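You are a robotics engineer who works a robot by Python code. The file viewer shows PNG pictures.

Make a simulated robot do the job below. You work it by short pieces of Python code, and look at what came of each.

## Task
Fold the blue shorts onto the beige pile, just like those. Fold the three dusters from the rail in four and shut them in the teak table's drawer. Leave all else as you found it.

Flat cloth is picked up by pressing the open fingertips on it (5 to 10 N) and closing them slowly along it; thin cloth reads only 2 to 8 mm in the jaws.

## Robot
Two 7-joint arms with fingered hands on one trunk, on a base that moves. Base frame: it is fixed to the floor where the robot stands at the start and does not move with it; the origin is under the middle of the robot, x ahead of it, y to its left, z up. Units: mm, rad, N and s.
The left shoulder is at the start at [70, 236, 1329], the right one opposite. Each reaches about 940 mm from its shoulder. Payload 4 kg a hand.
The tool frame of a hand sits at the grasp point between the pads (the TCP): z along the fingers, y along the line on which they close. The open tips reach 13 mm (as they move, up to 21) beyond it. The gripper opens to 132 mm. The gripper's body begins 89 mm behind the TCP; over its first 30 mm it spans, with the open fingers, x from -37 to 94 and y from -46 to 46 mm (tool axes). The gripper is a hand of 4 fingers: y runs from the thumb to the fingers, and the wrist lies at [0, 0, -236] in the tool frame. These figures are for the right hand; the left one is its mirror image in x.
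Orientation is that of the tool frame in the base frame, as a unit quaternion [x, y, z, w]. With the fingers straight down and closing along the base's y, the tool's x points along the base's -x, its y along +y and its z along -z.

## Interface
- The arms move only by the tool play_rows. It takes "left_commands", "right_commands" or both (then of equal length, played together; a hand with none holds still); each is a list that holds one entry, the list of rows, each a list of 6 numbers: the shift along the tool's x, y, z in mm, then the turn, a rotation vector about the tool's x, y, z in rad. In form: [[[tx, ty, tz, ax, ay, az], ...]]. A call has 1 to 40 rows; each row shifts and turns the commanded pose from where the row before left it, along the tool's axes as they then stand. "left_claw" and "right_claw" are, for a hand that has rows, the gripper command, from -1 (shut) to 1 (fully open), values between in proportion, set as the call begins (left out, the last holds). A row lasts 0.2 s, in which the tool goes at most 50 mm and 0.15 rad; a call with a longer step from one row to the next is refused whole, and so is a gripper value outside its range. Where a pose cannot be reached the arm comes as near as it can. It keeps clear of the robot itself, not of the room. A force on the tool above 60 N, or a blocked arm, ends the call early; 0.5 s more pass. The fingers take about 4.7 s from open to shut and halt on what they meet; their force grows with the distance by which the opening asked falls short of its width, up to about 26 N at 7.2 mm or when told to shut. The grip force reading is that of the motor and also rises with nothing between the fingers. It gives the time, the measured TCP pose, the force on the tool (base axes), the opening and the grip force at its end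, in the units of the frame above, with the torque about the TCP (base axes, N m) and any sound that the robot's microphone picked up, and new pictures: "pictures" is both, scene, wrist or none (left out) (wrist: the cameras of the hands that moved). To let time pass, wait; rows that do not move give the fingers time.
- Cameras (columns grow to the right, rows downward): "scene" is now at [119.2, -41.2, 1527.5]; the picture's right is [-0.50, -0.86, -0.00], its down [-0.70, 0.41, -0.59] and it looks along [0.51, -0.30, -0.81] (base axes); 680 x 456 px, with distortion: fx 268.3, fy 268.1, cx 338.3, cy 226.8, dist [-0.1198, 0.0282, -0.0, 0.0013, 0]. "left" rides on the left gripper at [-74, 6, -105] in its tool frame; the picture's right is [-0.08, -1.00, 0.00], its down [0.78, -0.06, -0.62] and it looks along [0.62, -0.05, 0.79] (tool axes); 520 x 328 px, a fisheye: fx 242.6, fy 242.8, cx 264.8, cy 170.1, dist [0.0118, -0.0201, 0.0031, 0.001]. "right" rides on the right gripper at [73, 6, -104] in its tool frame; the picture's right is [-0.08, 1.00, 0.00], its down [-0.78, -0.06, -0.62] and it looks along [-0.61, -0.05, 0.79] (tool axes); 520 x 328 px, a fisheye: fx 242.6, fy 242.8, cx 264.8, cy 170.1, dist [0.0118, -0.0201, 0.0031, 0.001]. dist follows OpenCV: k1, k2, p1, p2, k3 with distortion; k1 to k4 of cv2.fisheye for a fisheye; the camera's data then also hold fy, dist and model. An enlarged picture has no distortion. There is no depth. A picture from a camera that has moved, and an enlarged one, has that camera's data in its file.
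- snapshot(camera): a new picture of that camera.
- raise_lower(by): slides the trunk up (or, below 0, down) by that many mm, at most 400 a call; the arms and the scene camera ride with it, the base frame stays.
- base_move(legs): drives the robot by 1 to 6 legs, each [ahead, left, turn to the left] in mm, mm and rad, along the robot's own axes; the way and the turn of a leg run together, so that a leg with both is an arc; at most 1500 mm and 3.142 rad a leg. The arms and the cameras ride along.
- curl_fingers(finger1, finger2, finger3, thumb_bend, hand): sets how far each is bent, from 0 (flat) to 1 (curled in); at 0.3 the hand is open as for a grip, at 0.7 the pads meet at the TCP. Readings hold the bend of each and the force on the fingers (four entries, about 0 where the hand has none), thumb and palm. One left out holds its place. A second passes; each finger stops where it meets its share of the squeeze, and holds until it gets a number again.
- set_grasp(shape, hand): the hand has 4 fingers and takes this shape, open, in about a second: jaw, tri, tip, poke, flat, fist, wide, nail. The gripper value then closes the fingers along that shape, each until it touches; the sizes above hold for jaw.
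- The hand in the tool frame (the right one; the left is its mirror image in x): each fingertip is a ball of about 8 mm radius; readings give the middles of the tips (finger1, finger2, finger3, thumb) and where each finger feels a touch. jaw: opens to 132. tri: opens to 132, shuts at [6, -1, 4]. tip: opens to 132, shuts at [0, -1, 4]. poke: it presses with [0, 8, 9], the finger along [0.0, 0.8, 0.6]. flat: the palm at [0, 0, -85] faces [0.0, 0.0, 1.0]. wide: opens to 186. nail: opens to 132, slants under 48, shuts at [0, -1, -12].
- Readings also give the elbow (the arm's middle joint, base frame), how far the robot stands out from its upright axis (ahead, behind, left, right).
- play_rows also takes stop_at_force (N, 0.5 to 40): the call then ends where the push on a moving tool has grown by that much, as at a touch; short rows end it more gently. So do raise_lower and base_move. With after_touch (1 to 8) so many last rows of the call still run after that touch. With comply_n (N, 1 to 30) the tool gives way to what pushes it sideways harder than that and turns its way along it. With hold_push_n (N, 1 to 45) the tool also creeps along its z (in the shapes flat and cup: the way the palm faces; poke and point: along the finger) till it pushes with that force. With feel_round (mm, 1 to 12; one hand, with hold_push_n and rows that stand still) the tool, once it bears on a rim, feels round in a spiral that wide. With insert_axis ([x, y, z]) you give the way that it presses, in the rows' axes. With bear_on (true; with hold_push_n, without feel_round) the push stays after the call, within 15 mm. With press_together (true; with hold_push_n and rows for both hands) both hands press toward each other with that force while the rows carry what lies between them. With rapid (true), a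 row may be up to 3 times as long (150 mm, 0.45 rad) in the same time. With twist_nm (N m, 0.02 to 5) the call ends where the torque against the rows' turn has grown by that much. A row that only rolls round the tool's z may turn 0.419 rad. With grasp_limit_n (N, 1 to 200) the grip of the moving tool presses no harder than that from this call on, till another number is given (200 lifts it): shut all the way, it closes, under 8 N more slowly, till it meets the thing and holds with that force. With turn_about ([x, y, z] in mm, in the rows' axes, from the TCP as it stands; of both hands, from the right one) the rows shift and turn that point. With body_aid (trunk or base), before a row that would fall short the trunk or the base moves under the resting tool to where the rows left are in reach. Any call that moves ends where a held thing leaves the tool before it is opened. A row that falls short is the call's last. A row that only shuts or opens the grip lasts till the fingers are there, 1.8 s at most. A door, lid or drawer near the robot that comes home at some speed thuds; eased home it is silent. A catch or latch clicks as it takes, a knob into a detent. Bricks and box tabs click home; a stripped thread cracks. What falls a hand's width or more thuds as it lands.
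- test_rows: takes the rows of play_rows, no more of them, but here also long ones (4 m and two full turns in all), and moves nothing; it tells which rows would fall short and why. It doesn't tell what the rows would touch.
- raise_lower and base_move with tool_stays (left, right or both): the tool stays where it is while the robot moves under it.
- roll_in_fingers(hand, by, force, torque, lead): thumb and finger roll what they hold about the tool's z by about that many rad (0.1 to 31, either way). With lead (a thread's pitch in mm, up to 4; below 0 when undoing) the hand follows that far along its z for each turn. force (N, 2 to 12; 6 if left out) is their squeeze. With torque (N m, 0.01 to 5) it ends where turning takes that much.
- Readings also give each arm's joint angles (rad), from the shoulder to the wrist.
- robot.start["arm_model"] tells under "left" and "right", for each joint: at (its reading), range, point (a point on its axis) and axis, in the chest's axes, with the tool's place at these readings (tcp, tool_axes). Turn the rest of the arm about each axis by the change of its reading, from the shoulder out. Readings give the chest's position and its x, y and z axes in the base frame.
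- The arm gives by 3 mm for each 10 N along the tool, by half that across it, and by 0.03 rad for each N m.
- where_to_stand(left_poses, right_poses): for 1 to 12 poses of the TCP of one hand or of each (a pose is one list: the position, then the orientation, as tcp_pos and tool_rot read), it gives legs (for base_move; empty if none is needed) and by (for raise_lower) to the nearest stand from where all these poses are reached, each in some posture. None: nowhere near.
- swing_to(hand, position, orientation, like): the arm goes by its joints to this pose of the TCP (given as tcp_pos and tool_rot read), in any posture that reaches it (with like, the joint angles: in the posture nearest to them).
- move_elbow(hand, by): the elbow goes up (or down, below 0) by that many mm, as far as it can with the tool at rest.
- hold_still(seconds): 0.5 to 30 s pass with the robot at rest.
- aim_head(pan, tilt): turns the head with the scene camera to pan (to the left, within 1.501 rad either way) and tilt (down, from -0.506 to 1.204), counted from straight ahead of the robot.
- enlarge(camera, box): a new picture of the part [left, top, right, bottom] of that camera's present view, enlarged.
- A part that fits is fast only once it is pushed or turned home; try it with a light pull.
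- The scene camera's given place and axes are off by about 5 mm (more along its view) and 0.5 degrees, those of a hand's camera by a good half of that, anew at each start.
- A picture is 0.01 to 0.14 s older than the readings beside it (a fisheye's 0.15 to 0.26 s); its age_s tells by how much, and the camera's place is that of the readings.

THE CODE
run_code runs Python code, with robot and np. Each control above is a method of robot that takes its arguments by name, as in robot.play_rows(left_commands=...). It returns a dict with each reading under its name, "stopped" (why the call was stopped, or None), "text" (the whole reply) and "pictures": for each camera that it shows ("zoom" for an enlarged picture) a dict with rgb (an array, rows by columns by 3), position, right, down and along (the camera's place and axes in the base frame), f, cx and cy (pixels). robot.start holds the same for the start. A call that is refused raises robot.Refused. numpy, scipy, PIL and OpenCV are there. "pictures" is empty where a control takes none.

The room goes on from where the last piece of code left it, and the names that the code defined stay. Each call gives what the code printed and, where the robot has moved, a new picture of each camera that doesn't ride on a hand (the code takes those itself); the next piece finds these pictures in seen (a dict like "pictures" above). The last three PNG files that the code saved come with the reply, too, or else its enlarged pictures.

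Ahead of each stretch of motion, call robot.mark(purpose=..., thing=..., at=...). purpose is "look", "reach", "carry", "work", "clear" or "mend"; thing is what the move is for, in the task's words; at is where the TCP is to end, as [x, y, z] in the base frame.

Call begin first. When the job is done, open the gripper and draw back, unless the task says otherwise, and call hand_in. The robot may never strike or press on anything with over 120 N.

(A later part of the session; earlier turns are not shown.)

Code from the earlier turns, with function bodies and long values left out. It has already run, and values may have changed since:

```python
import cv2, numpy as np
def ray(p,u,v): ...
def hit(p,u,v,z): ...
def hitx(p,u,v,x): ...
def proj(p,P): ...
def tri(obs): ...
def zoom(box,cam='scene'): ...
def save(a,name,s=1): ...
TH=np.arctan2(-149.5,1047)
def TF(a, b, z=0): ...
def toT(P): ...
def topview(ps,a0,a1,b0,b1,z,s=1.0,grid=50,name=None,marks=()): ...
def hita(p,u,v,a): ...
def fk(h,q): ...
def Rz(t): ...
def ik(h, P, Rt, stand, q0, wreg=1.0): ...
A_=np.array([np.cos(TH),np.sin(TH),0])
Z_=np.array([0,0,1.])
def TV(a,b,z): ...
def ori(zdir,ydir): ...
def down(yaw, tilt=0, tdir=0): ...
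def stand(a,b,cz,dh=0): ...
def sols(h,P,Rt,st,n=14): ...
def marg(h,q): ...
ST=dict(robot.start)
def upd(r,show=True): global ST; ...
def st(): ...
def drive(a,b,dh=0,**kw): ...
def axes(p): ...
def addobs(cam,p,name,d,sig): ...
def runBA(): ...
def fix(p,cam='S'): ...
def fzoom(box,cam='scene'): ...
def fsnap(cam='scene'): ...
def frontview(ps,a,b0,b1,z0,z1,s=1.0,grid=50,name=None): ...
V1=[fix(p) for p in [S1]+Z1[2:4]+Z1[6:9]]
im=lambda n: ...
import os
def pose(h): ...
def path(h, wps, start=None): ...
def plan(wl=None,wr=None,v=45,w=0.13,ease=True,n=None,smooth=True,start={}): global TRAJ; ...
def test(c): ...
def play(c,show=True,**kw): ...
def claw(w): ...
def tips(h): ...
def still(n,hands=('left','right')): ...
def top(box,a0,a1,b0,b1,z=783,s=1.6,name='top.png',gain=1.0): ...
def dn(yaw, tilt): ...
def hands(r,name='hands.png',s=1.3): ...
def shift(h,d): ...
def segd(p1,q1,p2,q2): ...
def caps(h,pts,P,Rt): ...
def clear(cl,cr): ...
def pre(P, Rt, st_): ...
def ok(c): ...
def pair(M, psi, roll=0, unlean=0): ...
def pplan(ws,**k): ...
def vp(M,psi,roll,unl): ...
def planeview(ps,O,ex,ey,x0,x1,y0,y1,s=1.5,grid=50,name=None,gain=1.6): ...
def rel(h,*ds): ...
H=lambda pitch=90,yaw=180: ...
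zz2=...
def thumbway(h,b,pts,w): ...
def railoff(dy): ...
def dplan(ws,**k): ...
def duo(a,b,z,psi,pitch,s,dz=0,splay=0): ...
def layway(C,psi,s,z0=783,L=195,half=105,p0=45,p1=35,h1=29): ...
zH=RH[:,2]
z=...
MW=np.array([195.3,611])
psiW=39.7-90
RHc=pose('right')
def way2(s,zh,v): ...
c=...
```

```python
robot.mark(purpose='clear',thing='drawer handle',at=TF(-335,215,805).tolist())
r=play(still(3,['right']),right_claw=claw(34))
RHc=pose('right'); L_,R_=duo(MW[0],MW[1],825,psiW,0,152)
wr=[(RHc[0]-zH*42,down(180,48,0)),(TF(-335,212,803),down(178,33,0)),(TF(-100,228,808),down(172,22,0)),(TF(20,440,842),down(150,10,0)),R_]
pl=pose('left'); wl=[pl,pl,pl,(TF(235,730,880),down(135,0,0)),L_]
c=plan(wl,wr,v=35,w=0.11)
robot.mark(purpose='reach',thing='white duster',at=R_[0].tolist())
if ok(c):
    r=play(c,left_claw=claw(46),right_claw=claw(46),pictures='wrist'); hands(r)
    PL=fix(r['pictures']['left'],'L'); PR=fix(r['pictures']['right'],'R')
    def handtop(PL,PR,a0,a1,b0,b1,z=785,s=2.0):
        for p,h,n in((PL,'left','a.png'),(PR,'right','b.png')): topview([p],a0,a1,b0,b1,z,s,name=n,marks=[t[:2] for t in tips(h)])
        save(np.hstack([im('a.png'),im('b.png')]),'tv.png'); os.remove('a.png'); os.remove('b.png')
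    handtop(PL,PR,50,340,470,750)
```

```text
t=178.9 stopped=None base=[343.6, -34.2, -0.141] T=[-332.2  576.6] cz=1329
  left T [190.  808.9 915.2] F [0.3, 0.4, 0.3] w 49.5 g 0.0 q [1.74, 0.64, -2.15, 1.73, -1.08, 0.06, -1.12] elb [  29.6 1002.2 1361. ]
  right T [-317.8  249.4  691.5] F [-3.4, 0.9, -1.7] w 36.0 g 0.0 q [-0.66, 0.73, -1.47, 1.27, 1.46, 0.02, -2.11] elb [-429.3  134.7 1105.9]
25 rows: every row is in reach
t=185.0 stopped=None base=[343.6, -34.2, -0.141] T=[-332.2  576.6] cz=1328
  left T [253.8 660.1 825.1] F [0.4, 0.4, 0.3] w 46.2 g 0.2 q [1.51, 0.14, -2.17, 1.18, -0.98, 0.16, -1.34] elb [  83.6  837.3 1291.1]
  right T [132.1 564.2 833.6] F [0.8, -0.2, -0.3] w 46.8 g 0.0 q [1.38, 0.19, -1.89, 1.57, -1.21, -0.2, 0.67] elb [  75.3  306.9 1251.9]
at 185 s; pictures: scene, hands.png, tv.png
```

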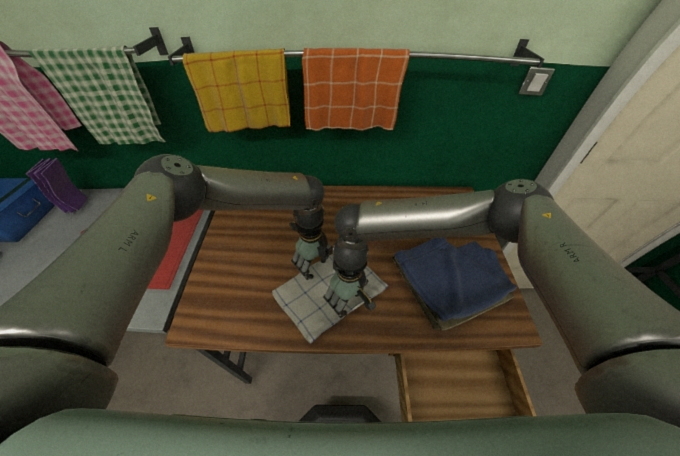

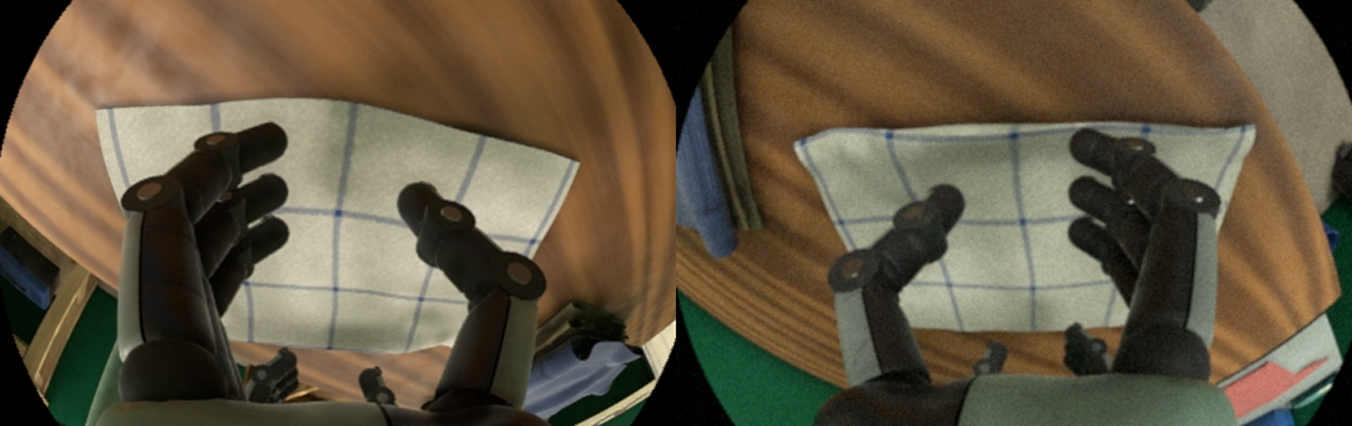

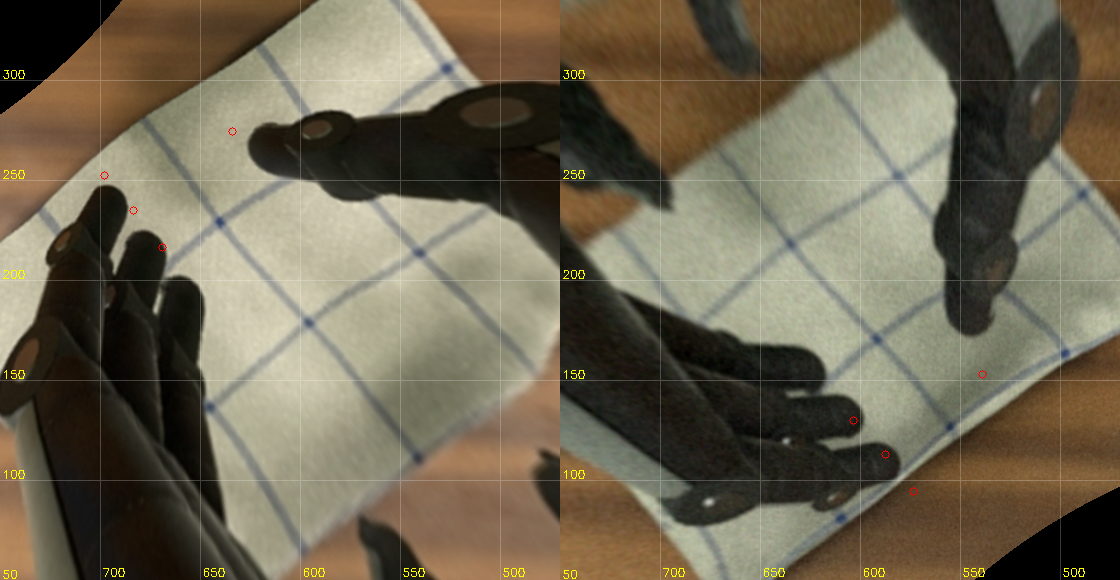

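```python
Rv=down(180+psiW,0,0)
c=plan([(TF(260,665,800),Rv)],[(TF(143,571,798),Rv)],v=14)
if ok(c):
    play(c,show=False)
    r=play(still(6),hold_push_n=8); print(tips('left'),tips('right'))
    r=play(still(10),hold_push_n=8,left_claw=-1,right_claw=-1,grasp_limit_n=16,pictures='wrist'); hands(r)
    _=zz2([160,40,370,250])
```

```text
5 rows: every row is in reach
t=188.3 stopped=None base=[343.6, -34.2, -0.141] T=[-332.2  576.6] cz=1328
  left T [260.8 665.2 796.8] F [1.0, 0.9, 7.6] w 46.2 g 0.2 q [1.45, 0.1, -2.2, 1.07, -0.94, 0.18, -1.39] elb [  80.2  825.7 1268.9]
  right T [143.9 571.  795.9] F [0.3, -0.8, 7.3] w 46.5 g 0.0 q [1.31, 0.15, -1.92, 1.42, -1.14, -0.2, 0.58] elb [  71.2  322.2 1229.9]
[[259.4 703.  792.4]
 [241.5 688.3 791.5]
 [223.  674.  791.2]
 [281.2 638.9 793.8]] [[106.2 580.  791.1]
 [124.7 594.1 791. ]
 [141.6 609.8 791. ]
 [164.9 545.6 792.6]]
t=193.9 stopped=None base=[343.6, -34.2, -0.141] T=[-332.2  576.6] cz=1329
  left T [260.2 663.5 797.7] F [-1.3, -1.8, 8.7] w 0.0 g 16.8 q [1.45, 0.1, -2.2, 1.07, -0.94, 0.18, -1.39] elb [  81.1  825.9 1269.1]
  right T [144.6 571.8 795.4] F [2.5, 0.3, 7.7] w 2.4 g 15.7 q [1.31, 0.14, -1.92, 1.41, -1.14, -0.2, 0.58] elb [  72.   324.5 1228.9]
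at 194 s; pictures: scene, hands.png, z.png
```

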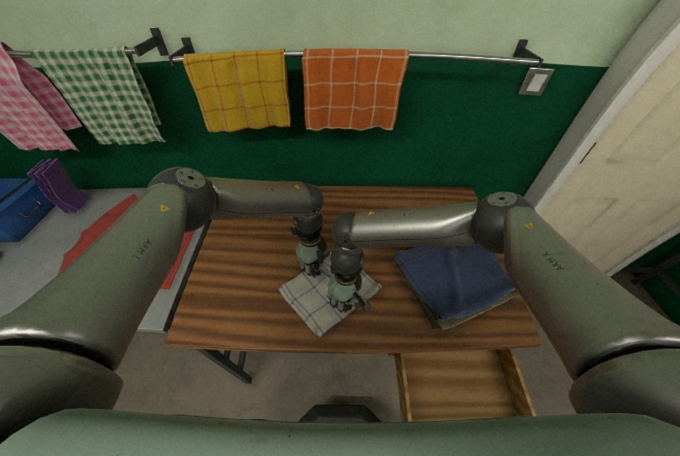

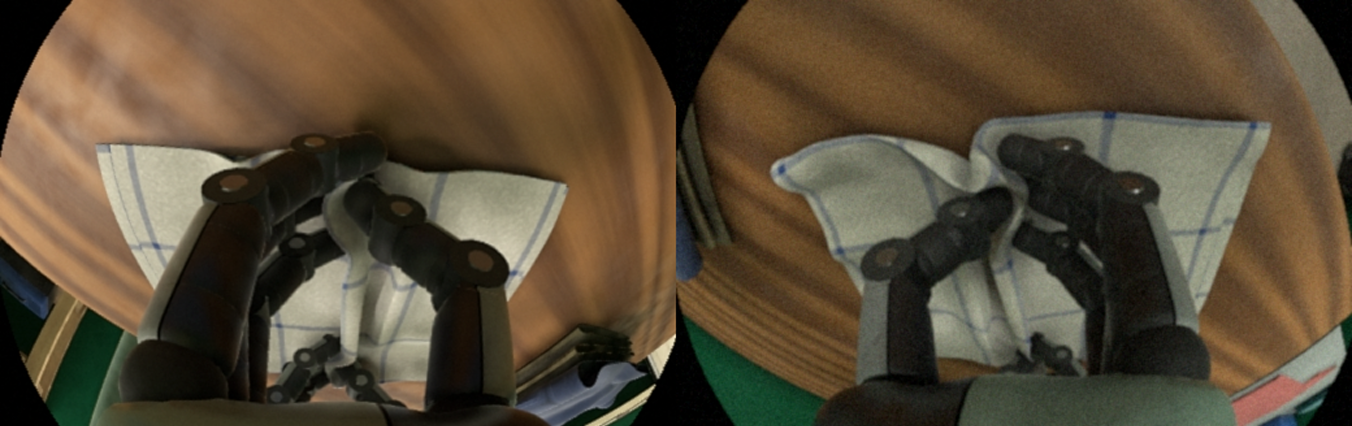

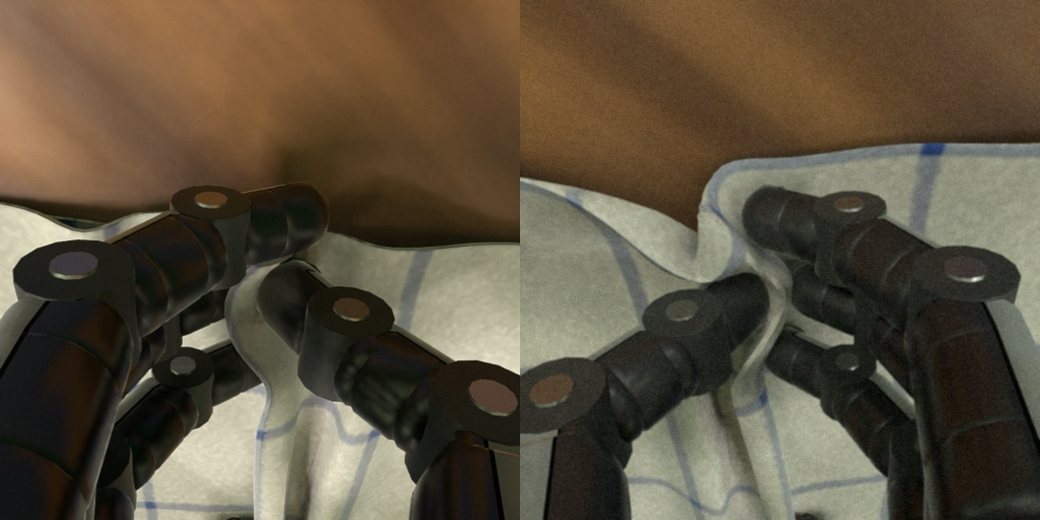

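```python
robot.mark(purpose='carry',thing='white duster',at=TF(-200,238,695).tolist())
c=plan([shift('left',Z_*55)],[shift('right',Z_*55)],v=16)
r=play(c,pictures='wrist'); hands(r); _=zz2([100,10,430,250])
z=fzoom([260,230,400,350]); save(np.clip(z['rgb']*1.7,0,255).astype(np.uint8),'z3.png')
```

```text
t=195.7 stopped=None base=[343.6, -34.2, -0.141] T=[-332.2  576.6] cz=1328
  left T [259.5 664.5 848.8] F [-2.4, -1.2, 0.2] w 0.0 g 15.6 q [1.56, 0.16, -2.15, 1.21, -1.01, 0.18, -1.35] elb [  83.2  845.2 1305.9]
  right T [144.2 572.3 846.3] F [3.5, 1.6, -0.2] w 0.3 g 16.0 q [1.39, 0.18, -1.86, 1.53, -1.24, -0.18, 0.66] elb [  77.4  313.2 1257. ]
at 196 s; pictures: scene, hands.png, z.png, z3.png
```

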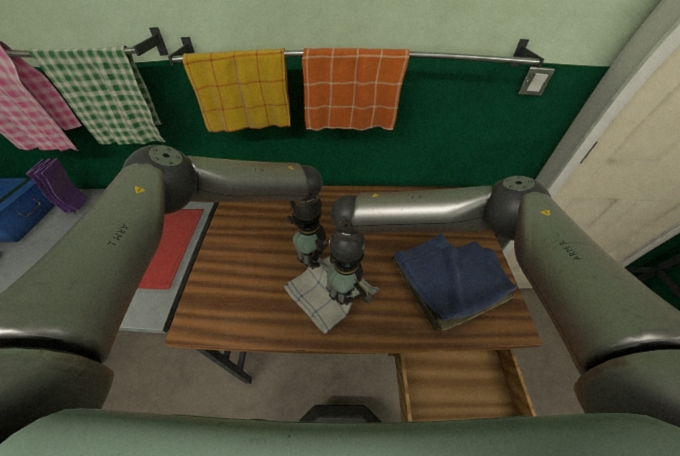

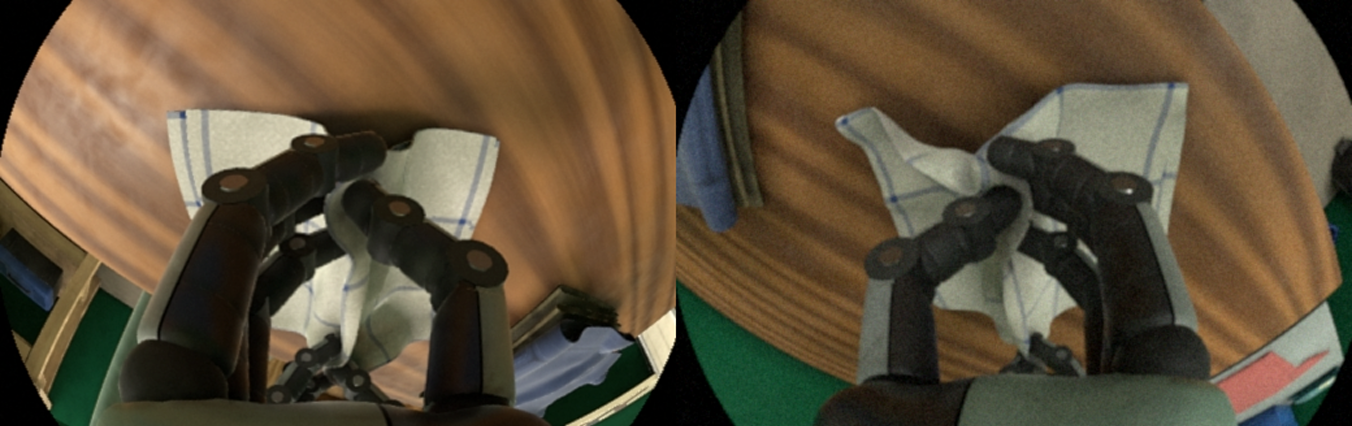

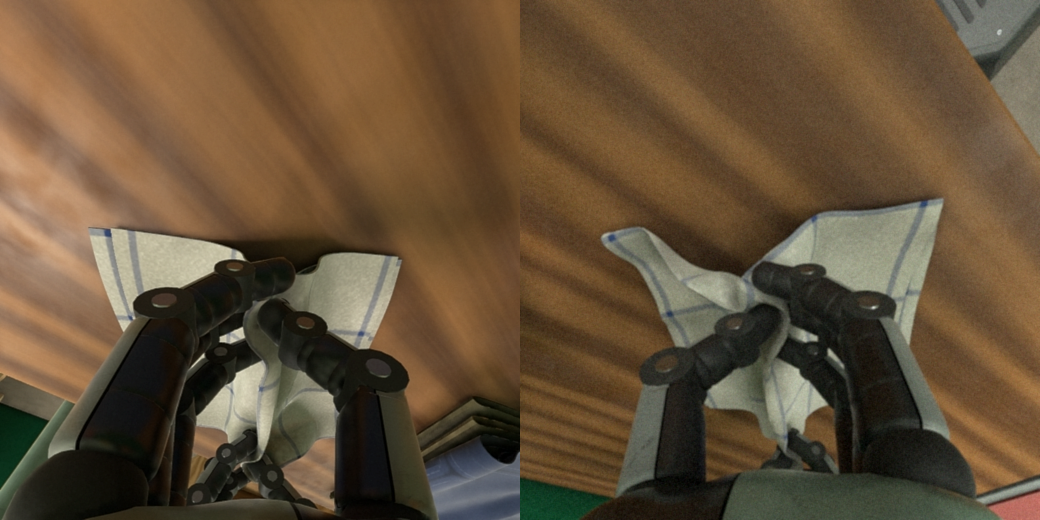

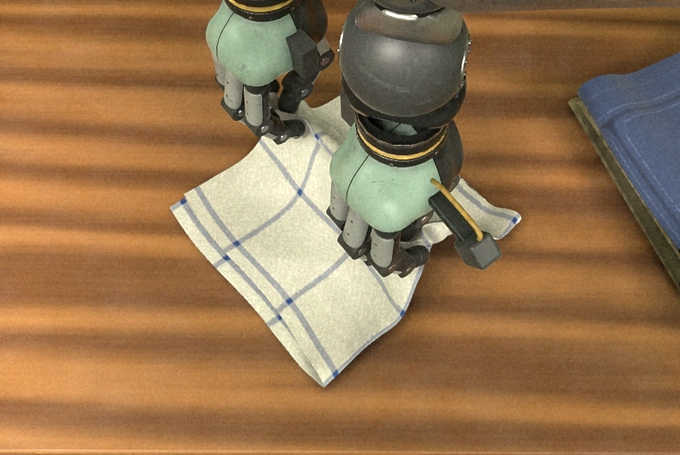

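```python
sD=stand(-540,260,1328,0.0)
def vplan(ws,stv,**k):
    w=[[pre(*y,stv) for y in duo(*x)] for x in ws]; return [x[0] for x in w],[x[1] for x in w]
def drawerway(z0,s,b=238,da=0):
    return [(-45+da,b,z0+232,0,18,s),(-32+da,b,z0+146,0,28,s),(-30+da,b,z0+123,0,30,s),(-58+da,b,z0+101,0,30,s),(-100+da,b,z0+63,0,30,s),(-140+da,b,z0+29,0,28,s)]
sW=144
up=[duo(200,617,915,psiW+3,0,sW),duo(185,600,950,-25,5,sW)]
l2,r2=vplan([(-45,238,960,0,12,sW)],sD); l3,r3=vplan(drawerway(669,sW),sD)
c2=plan([x[0] for x in up]+l2+l3,[x[1] for x in up]+r2+r3,v=45,w=0.13); g=ok(c2)
c=plan([x[0] for x in up]+l2,[x[1] for x in up]+r2,v=24,w=0.09)
if g and ok(c):
    r=play(c,pictures='wrist'); hands(r)
    z=fzoom([260,200,420,350]); save(np.clip(z['rgb']*1.7,0,255).astype(np.uint8),'z3.png')
```

```text
19 rows: every row is in reach
15 rows: every row is in reach
t=199.2 stopped=None base=[343.6, -34.2, -0.141] T=[-332.2  576.6] cz=1330
  left T [164.2 625.7 960.7] F [0.2, -2.2, 0.5] w 0.0 g 16.1 q [1.7, 0.3, -1.92, 1.89, -1.24, -0.19, 0.0] elb [  75.9  890.7 1362.9]
  right T [162.8 482.5 960.5] F [1.5, 2.5, -0.7] w 0.0 g 16.1 q [1.81, 0.4, -2.08, 1.99, -1.11, -0.17, -0.03] elb [  62.5  233.2 1394.9]
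at 200 s; pictures: scene, hands.png, z3.png
```

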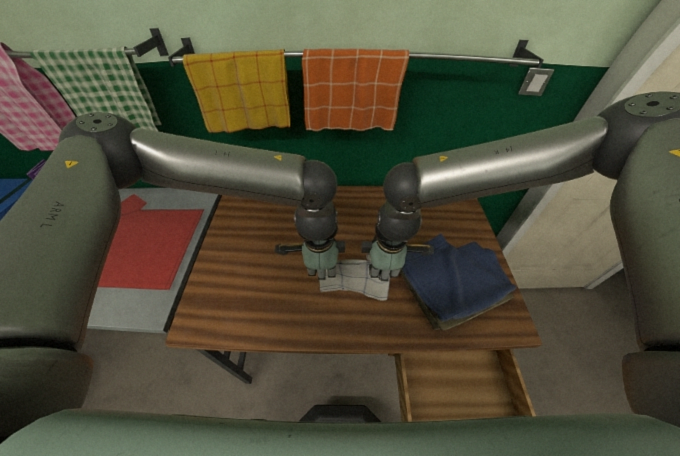

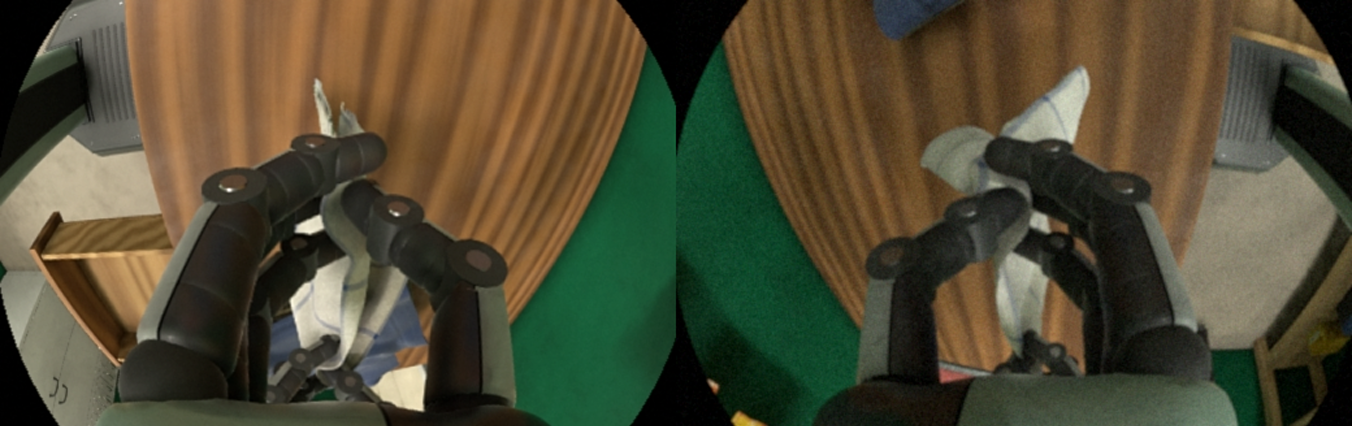

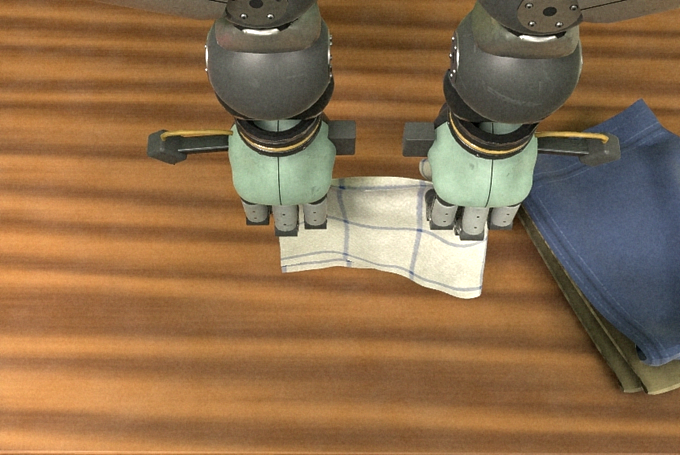

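```python
def drive2(pts,**kw):
    x,y,hd=ST['robot x, y, heading']; legs=[]
    for (a,b,dh) in pts:
        q=TF(a,b)[:2]; dth=TH+dh-hd; k=1.0 if abs(dth)<1e-4 else (dth/2)/np.sin(dth/2)
        l=Rz(-(hd+dth/2))[:2,:2]@(q-np.array([x,y]))*k; legs.append([float(l[0]),float(l[1]),float(dth)]); x,y=q; hd+=dth
    return upd(robot.base_move(legs=legs,**kw))
r=drive2([(-495,485,0),(-540,260,0)])
PL=fsnap('left'); PR=fsnap('right'); save(np.clip(np.hstack([PL['rgb'],PR['rgb']])*1.3,0,255).astype(np.uint8),'hands.png',1.3)
z=fzoom([250,220,430,400]); save(np.clip(z['rgb']*1.7,0,255).astype(np.uint8),'z3.png')
```

```text
t=203.2 stopped=None base=[97.0, -315.2, -0.138] T=[-536.6  263.6] cz=1330
  left T [-42.  311.2 960.3] F [0.0, -2.6, 0.4] w 0.0 g 16.2 q [1.7, 0.3, -1.92, 1.89, -1.24, -0.2, 0.01] elb [-129.8  576.4 1363. ]
  right T [-42.8 167.9 960.6] F [0.7, 2.9, -0.5] w 0.0 g 15.7 q [1.81, 0.4, -2.07, 1.99, -1.11, -0.17, -0.03] elb [-142.1  -79.9 1395. ]
at 204 s; pictures: scene, hands.png, z3.png
```

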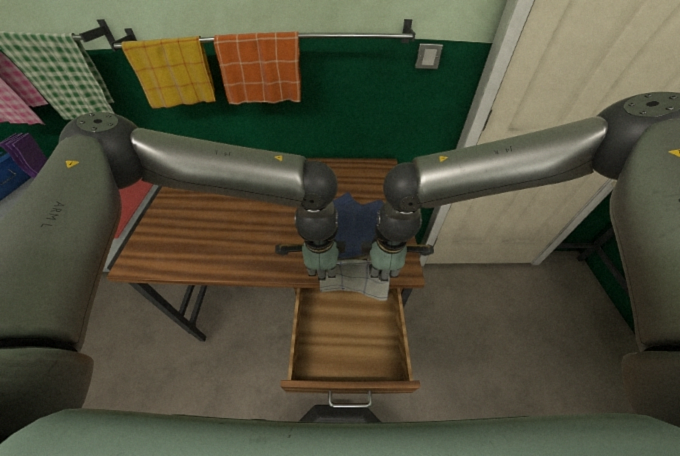

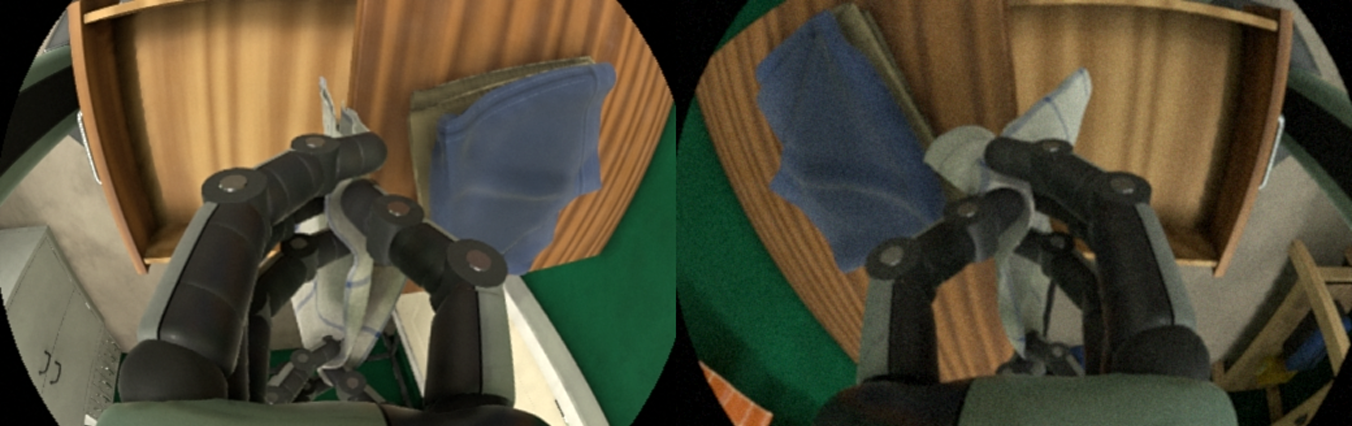

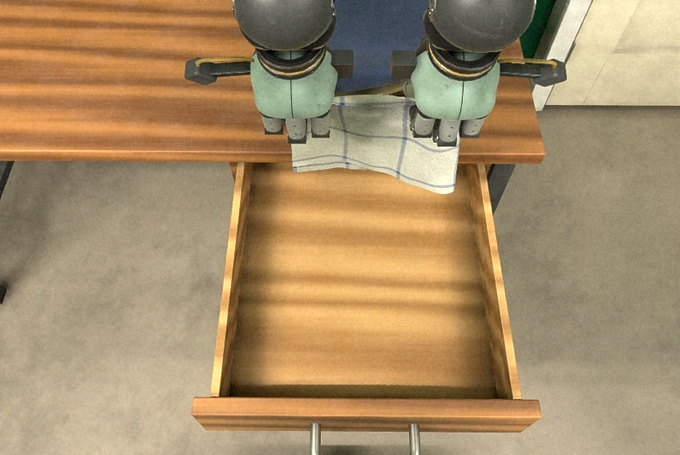

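```python
print('near L',*[(toT(X),e) for X,e in [tri([(z,293,172),(PL,321/1.3,77/1.3)])]])
print('near R',*[(toT(X),e) for X,e in [tri([(z,454,193),(PR,(1086-676)/1.3,68/1.3)])]])
print('front wall inner top',toT(hit(z,230,398,747)),toT(hit(z,510,400,747)),'outer',toT(hit(z,193,415,747)),toT(hit(z,540,418,747)))
print('side rims',toT(hit(z,221,396,742)),toT(hit(z,512,398,742)))
for zf in (655,663,671): print(zf,toT(hit(z,233,385,zf)),toT(hit(z,497,386,zf)))
zb=fzoom([130,0,400,250],'right'); save(np.clip(zb['rgb']*1.6,0,255).astype(np.uint8),'z.png')
```

```text
near L (array([-25.7, 327.9, 791.3]), [1.3, 1.3])
near R (array([-66.5, 135.5, 830.1]), [4.6, 4.6])
front wall inner top [-268.7  384.1  747. ] [-267.6   82.2  747. ] outer [-284.8  421.6  747. ] [-283.9   53.2  747. ]
side rims [-266.   394.8  742. ] [-264.8   78.5  742. ]
655 [-239.1  395.6  655. ] [-237.    73.9  655. ]
663 [-240.6  394.4  663. ] [-238.6   75.7  663. ]
671 [-242.1  393.3  671. ] [-240.1   77.4  671. ]
at 204 s; pictures: z.png
```

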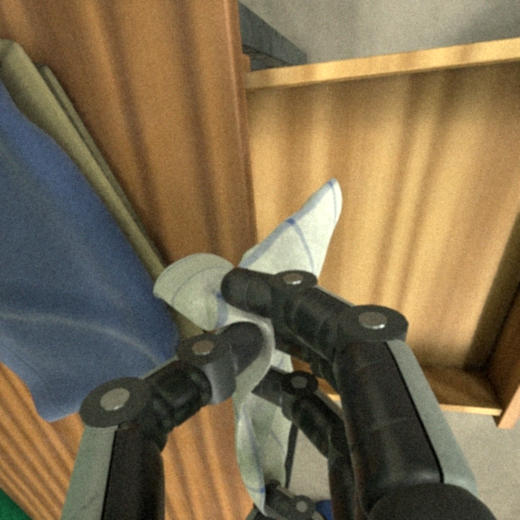

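```python
def toolpt(p,h,u,v,x):
    P,Rm=pose(h); o,d=ray(p,u,v); o=Rm.T@(o-P); d=Rm.T@d; return o+d*(x-o[0])/d[0]
print(toolpt(PL,'left',230/1.3,187/1.3,-34),toolpt(PL,'left',165/1.3,190/1.3,-34),toolpt(PL,'left',312/1.3,143/1.3,-32),toolpt(PL,'left',231/1.3,139/1.3,-32))
def drawerway(z0,s,b=238,da=0):
    return [(-48+da,b,z0+232,0,18,s),(-42+da,b,z0+146,0,26,s),(-40+da,b,z0+124,0,28,s),(-82+da,b,z0+110,0,28,s),(-117+da,b,z0+69,0,28,s),(-150+da,b,z0+29,0,27,s)]
c=dplan(drawerway(669,142),v=17,w=0.08)
if ok(c):
    r=play(c,pictures='wrist'); hands(r); print(tips('left'),tips('right'))
    z=fzoom([270,260,430,410]); save(np.clip(z['rgb']*1.7,0,255).astype(np.uint8),'z3.png')
```

```text
[-34.   29.6 -39. ] [-34.   47.5 -41.7] [-32.   11.5  -5.8] [-32.   40.5  -4.8]
21 rows: every row is in reach
t=208.4 stopped=None base=[97.1, -315.2, -0.138] T=[-536.5  263.6] cz=1329
  left T [-150.8  309.   697.8] F [0.3, -2.5, 0.8] w 0.0 g 16.4 q [1.09, 0.17, -2.26, 1.68, -0.76, -1.02, -0.16] elb [-171.4  535.1 1151. ]
  right T [-150.5  168.5  697.3] F [0.7, 3.5, -0.2] w 0.0 g 16.1 q [1.08, 0.35, -2.26, 1.77, -0.56, -1.06, -0.39] elb [-181.3  -67.3 1155. ]
[[-145.   331.8  699.6]
 [-156.5  308.5  688.1]
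 [-148.4  285.6  694. ]
 [-142.6  308.8  699.4]] [[-146.   145.6  698.1]
 [-159.   168.6  687.3]
 [-146.9  190.7  693.3]
 [-144.9  168.4  699.2]]
at 209 s; pictures: scene, hands.png, z3.png
```

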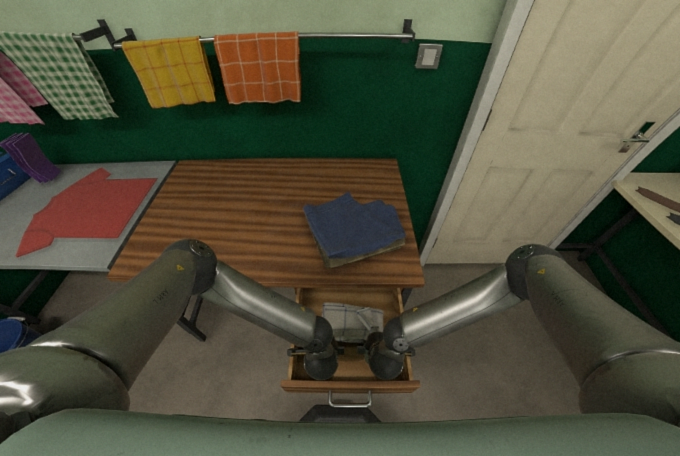

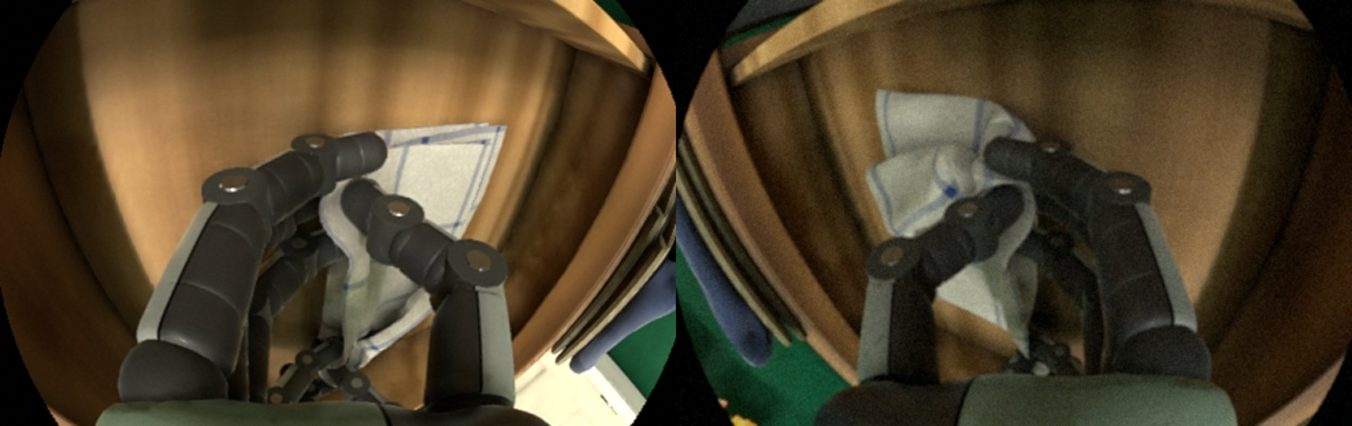

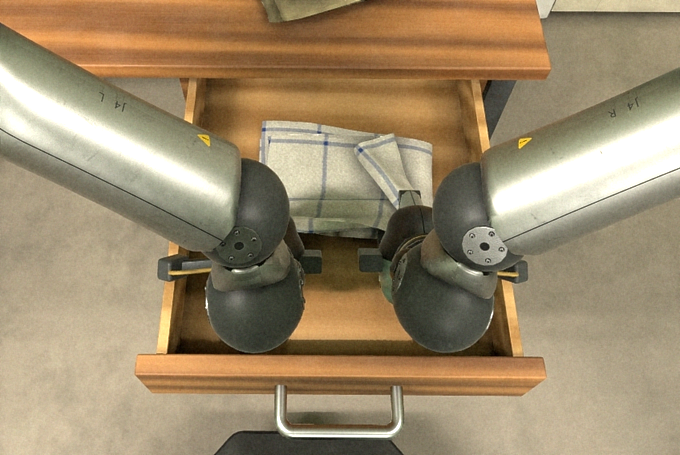

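```python
robot.mark(purpose='clear',thing='white duster',at=TF(-170,160,770).tolist())
c=dplan([(-152,238,698,0,24,144)],v=6,w=0.05,ease=False)
r=play(c,left_claw=claw(34),right_claw=claw(34),grasp_limit_n=200,pictures='wrist'); hands(r,'h0.png')
c=dplan([(-174,238,701,0,22,146),(-182,238,745,0,18,170),(-170,238,800,0,12,240)],v=18,w=0.08)
if ok(c):
    r=play(c,pictures='wrist'); hands(r)
    S_,z_=top([270,260,430,410],-290,40,50,430,670,2.4)
```

```text
t=210.3 stopped=None base=[97.1, -315.2, -0.138] T=[-536.5  263.6] cz=1329
  left T [-150.   309.6  698.1] F [0.8, 0.4, 0.6] w 33.9 g 0.1 q [1.1, 0.18, -2.23, 1.68, -0.79, -0.96, -0.17] elb [-170.   539.4 1154. ]
  right T [-151.2  165.8  698.4] F [0.9, 0.4, 0.2] w 35.1 g 0.0 q [1.09, 0.38, -2.24, 1.78, -0.61, -1.0, -0.39] elb [-181.3  -74.4 1158. ]
10 rows: every row is in reach
t=212.9 stopped=None base=[97.1, -315.2, -0.138] T=[-536.5  263.6] cz=1330
  left T [-170.2  358.5  800.9] F [0.7, 0.3, 0.4] w 33.9 g 0.0 q [1.27, 0.41, -2.05, 2.02, -1.13, -0.71, -0.02] elb [-158.8  615.8 1220.1]
  right T [-169.2  117.5  800.8] F [0.6, 0.0, -0.4] w 35.1 g 0.0 q [1.24, 0.62, -2.02, 2.09, -1.07, -0.74, -0.2] elb [-187.8 -148.1 1221.1]
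at 213 s; pictures: scene, h0.png, hands.png, top.png
```

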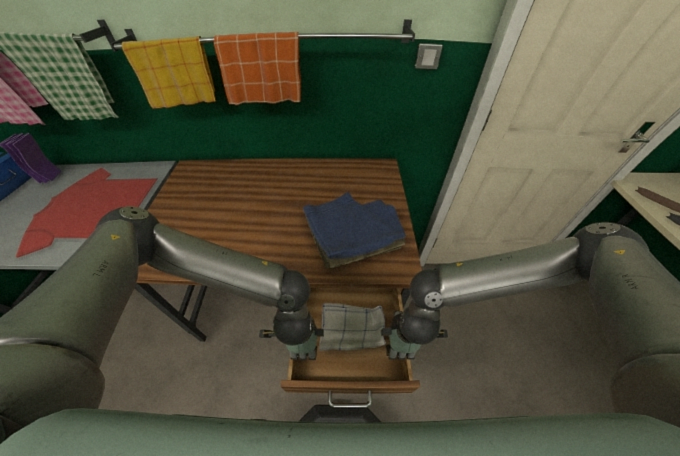

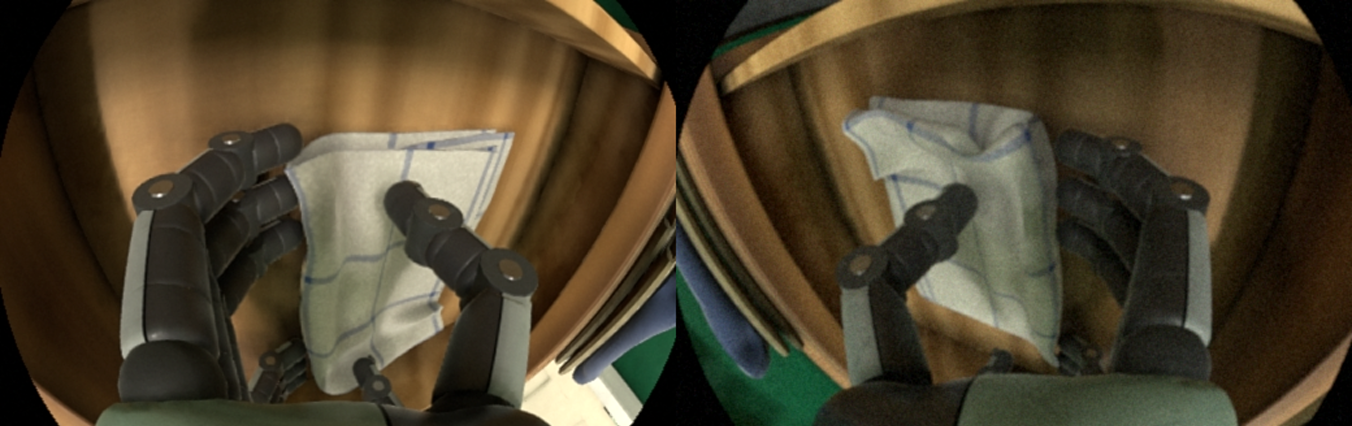

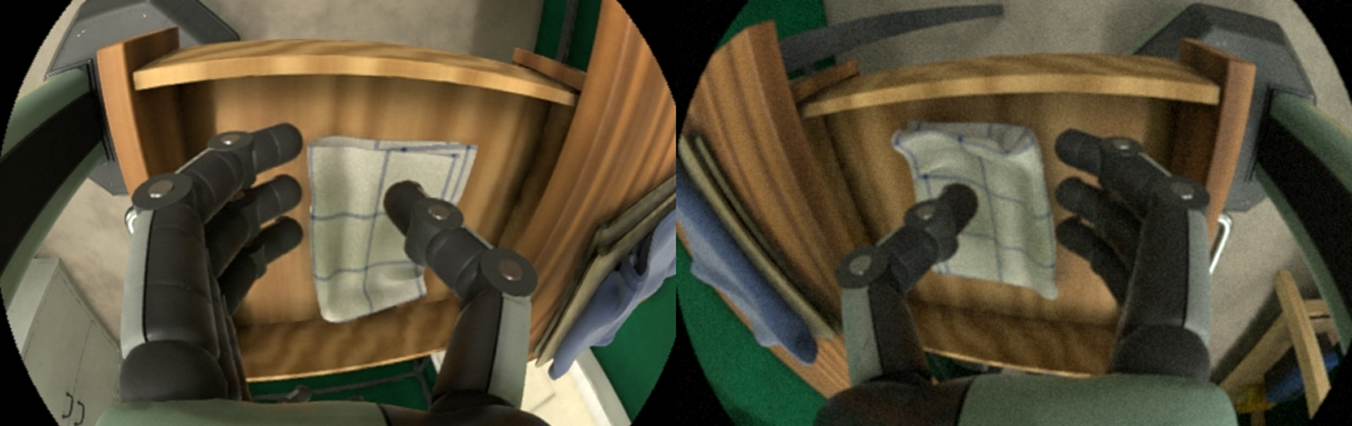

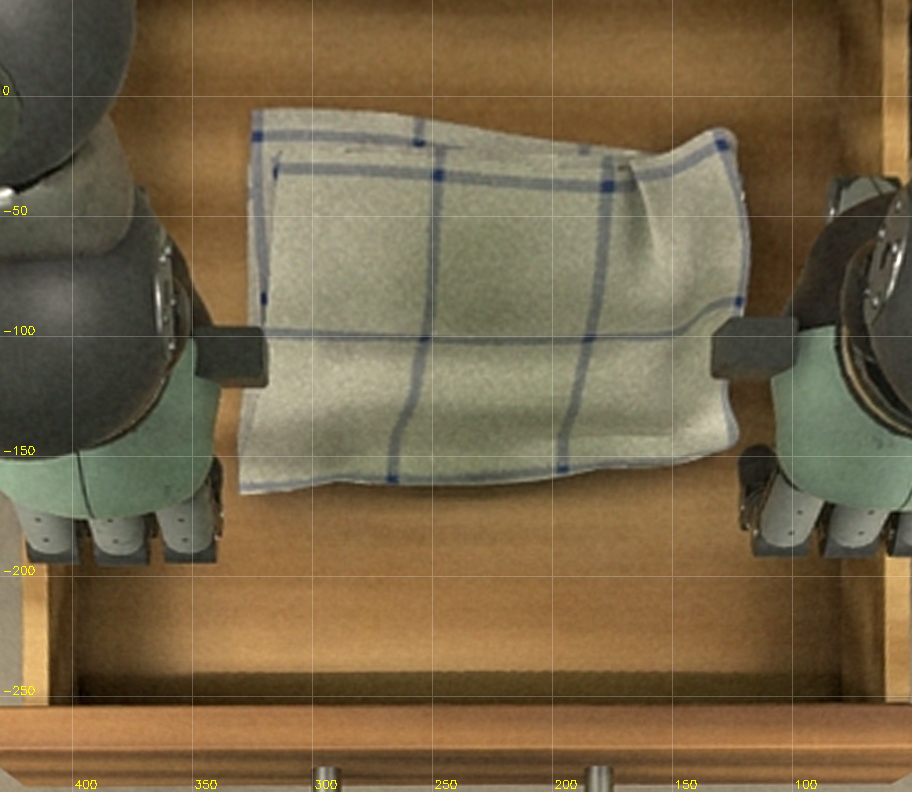

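```python
robot.mark(purpose='reach',thing='orange duster',at=TF(574,462,1321).tolist())
sO=stand(-302,574,1328,0.0)
def railpose(bc,a,sv=None):
    L_=(TF(a,bc+103,1321.3),H()); R_=(TF(a+1.5,bc-87,1320.3),H())
    return (pre(*L_,sv),pre(*R_,sv)) if sv else (L_,R_)
L_,R_=railpose(549,500,sO)
m=duo(20,238,1050,0,45,220)
c=plan([m[0],L_],[m[1],R_],v=45,w=0.13)
if ok(c):
    play(c,left_claw=claw(30),right_claw=claw(30))
    r=drive(-302,574,0.0)
    zb=fzoom([225,30,325,290],'left'); za=fzoom([215,30,315,290],'right'); save(np.clip(np.hstack([zb['rgb'],za['rgb']])*1.3,0,255).astype(np.uint8),'z.png')
    zs_=fzoom([270,30,450,140])
    save(np.vstack([frontview([p],570,340,760,1280,1370,2.6,grid=10) for p in (zb,za,zs_)]+[frontview(V1,570,340,760,1280,1370,2.6,grid=10)]),'fv.png')
```

```text
18 rows: every row is in reach
t=217.6 stopped=None base=[97.1, -315.2, -0.138] T=[-536.5  263.6] cz=1330
  left T [ 265.8  345.4 1320.7] F [0.0, 2.7, 1.9] w 30.6 g 0.1 q [2.13, 0.3, -2.25, 1.66, -0.52, -1.03, -0.45] elb [-172.1  581.7 1495.1]
  right T [ 265.7  155.7 1320.2] F [0.2, 0.6, 0.1] w 30.6 g 0.1 q [2.1, 0.44, -2.22, 1.72, -0.35, -1.04, -0.67] elb [-176.3  -94.8 1477.9]
t=220.7 stopped=None base=[371.5, -38.4, -0.134] T=[-304.   576.4] cz=1330
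  left T [ 500.1  659.1 1320.2] F [0.2, 2.3, 2.0] w 30.6 g 0.1 q [2.14, 0.3, -2.25, 1.66, -0.52, -1.03, -0.45] elb [  62.2  894.6 1495.1]
  right T [ 500.   469.3 1320.2] F [0.0, 0.2, 0.2] w 30.6 g 0.1 q [2.1, 0.44, -2.22, 1.72, -0.35, -1.04, -0.67] elb [  57.6  218.3 1478.1]
at 221 s; pictures: scene, z.png, fv.png
```

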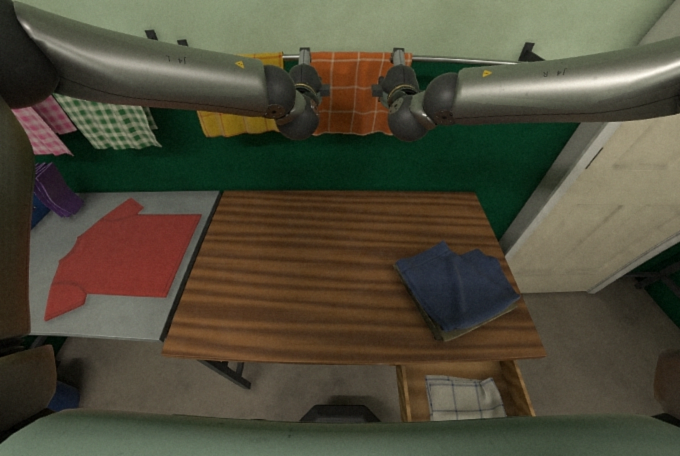

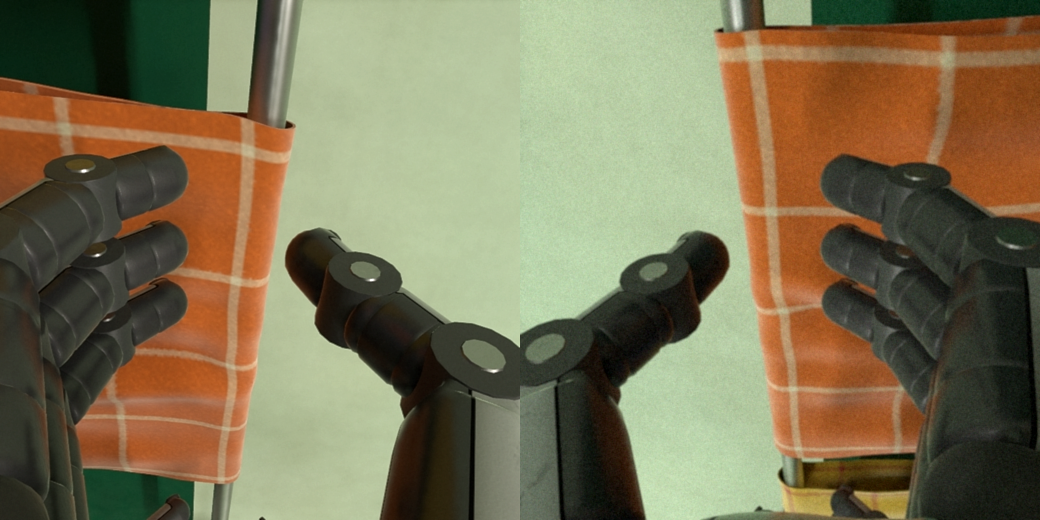

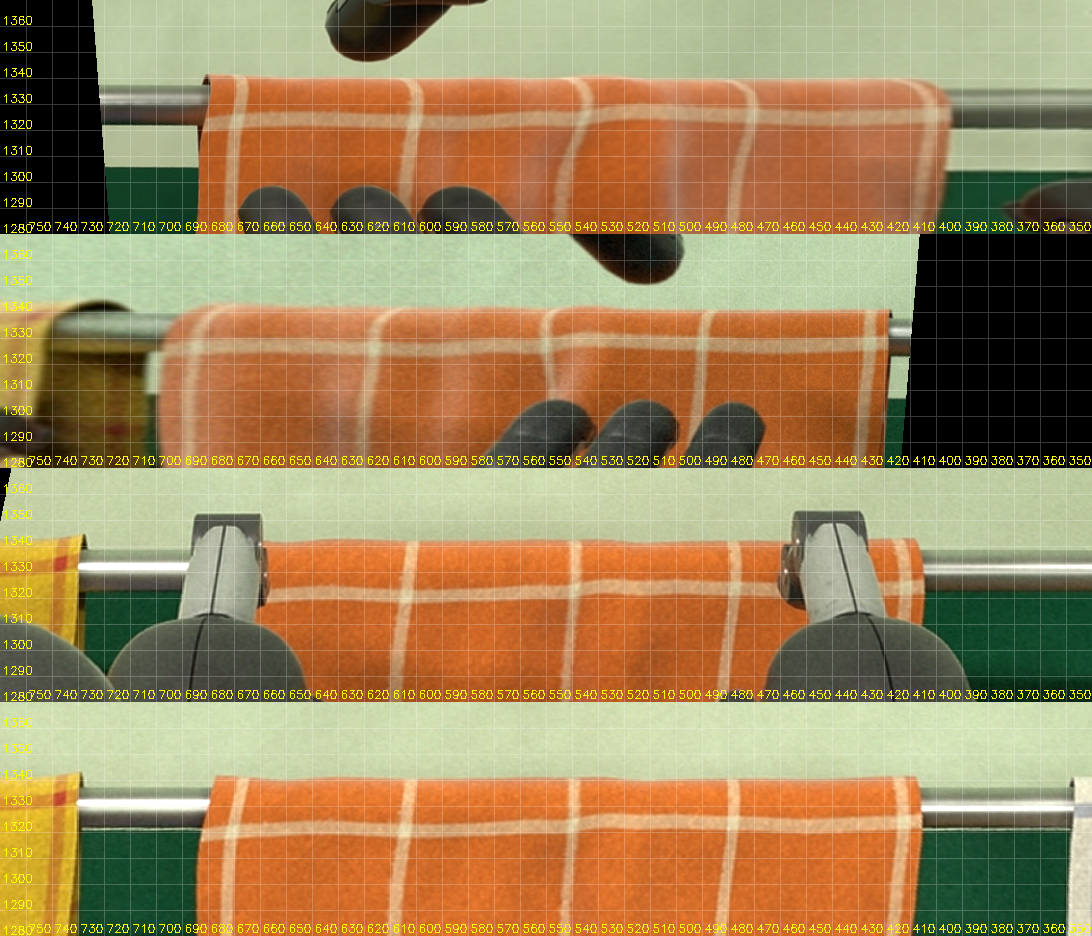

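```python
c=plan([(TF(555,646,1321),H()),(TF(570,645,1321),H())],[(TF(556.5,458,1320.3),H()),(TF(571.5,457,1320.3),H())],v=11,smooth=False)
if ok(c):
    r=play(c); print(tips('left'),tips('right'))
    zb,za=zz2(); z=fzoom([280,30,420,135]); save(np.clip(z['rgb']*1.7,0,255).astype(np.uint8),'z3.png')
```

```text
9 rows: every row is in reach
t=223.5 stopped=None base=[371.4, -38.5, -0.134] T=[-304.1  576.3] cz=1330
  left T [ 569.4  643.8 1321.8] F [-0.9, 2.9, 3.7] w 30.9 g 0.1 q [2.01, 0.23, -2.22, 1.35, -0.34, -0.88, -0.66] elb [  85.   868.5 1458.9]
  right T [ 570.9  457.  1320.9] F [0.0, 0.5, 1.3] w 30.9 g 0.1 q [1.99, 0.4, -2.19, 1.43, -0.18, -0.87, -0.86] elb [  76.9  233.1 1447. ]
[[ 574.7  666.9 1299. ]
 [ 574.1  643.7 1298.6]
 [ 574.   620.1 1298.6]
 [ 573.3  644.  1347.9]] [[ 576.6  433.5 1298.5]
 [ 575.9  457.1 1298.7]
 [ 575.6  479.8 1298.9]
 [ 574.   457.  1345.7]]
at 224 s; pictures: scene, z.png, z3.png
```

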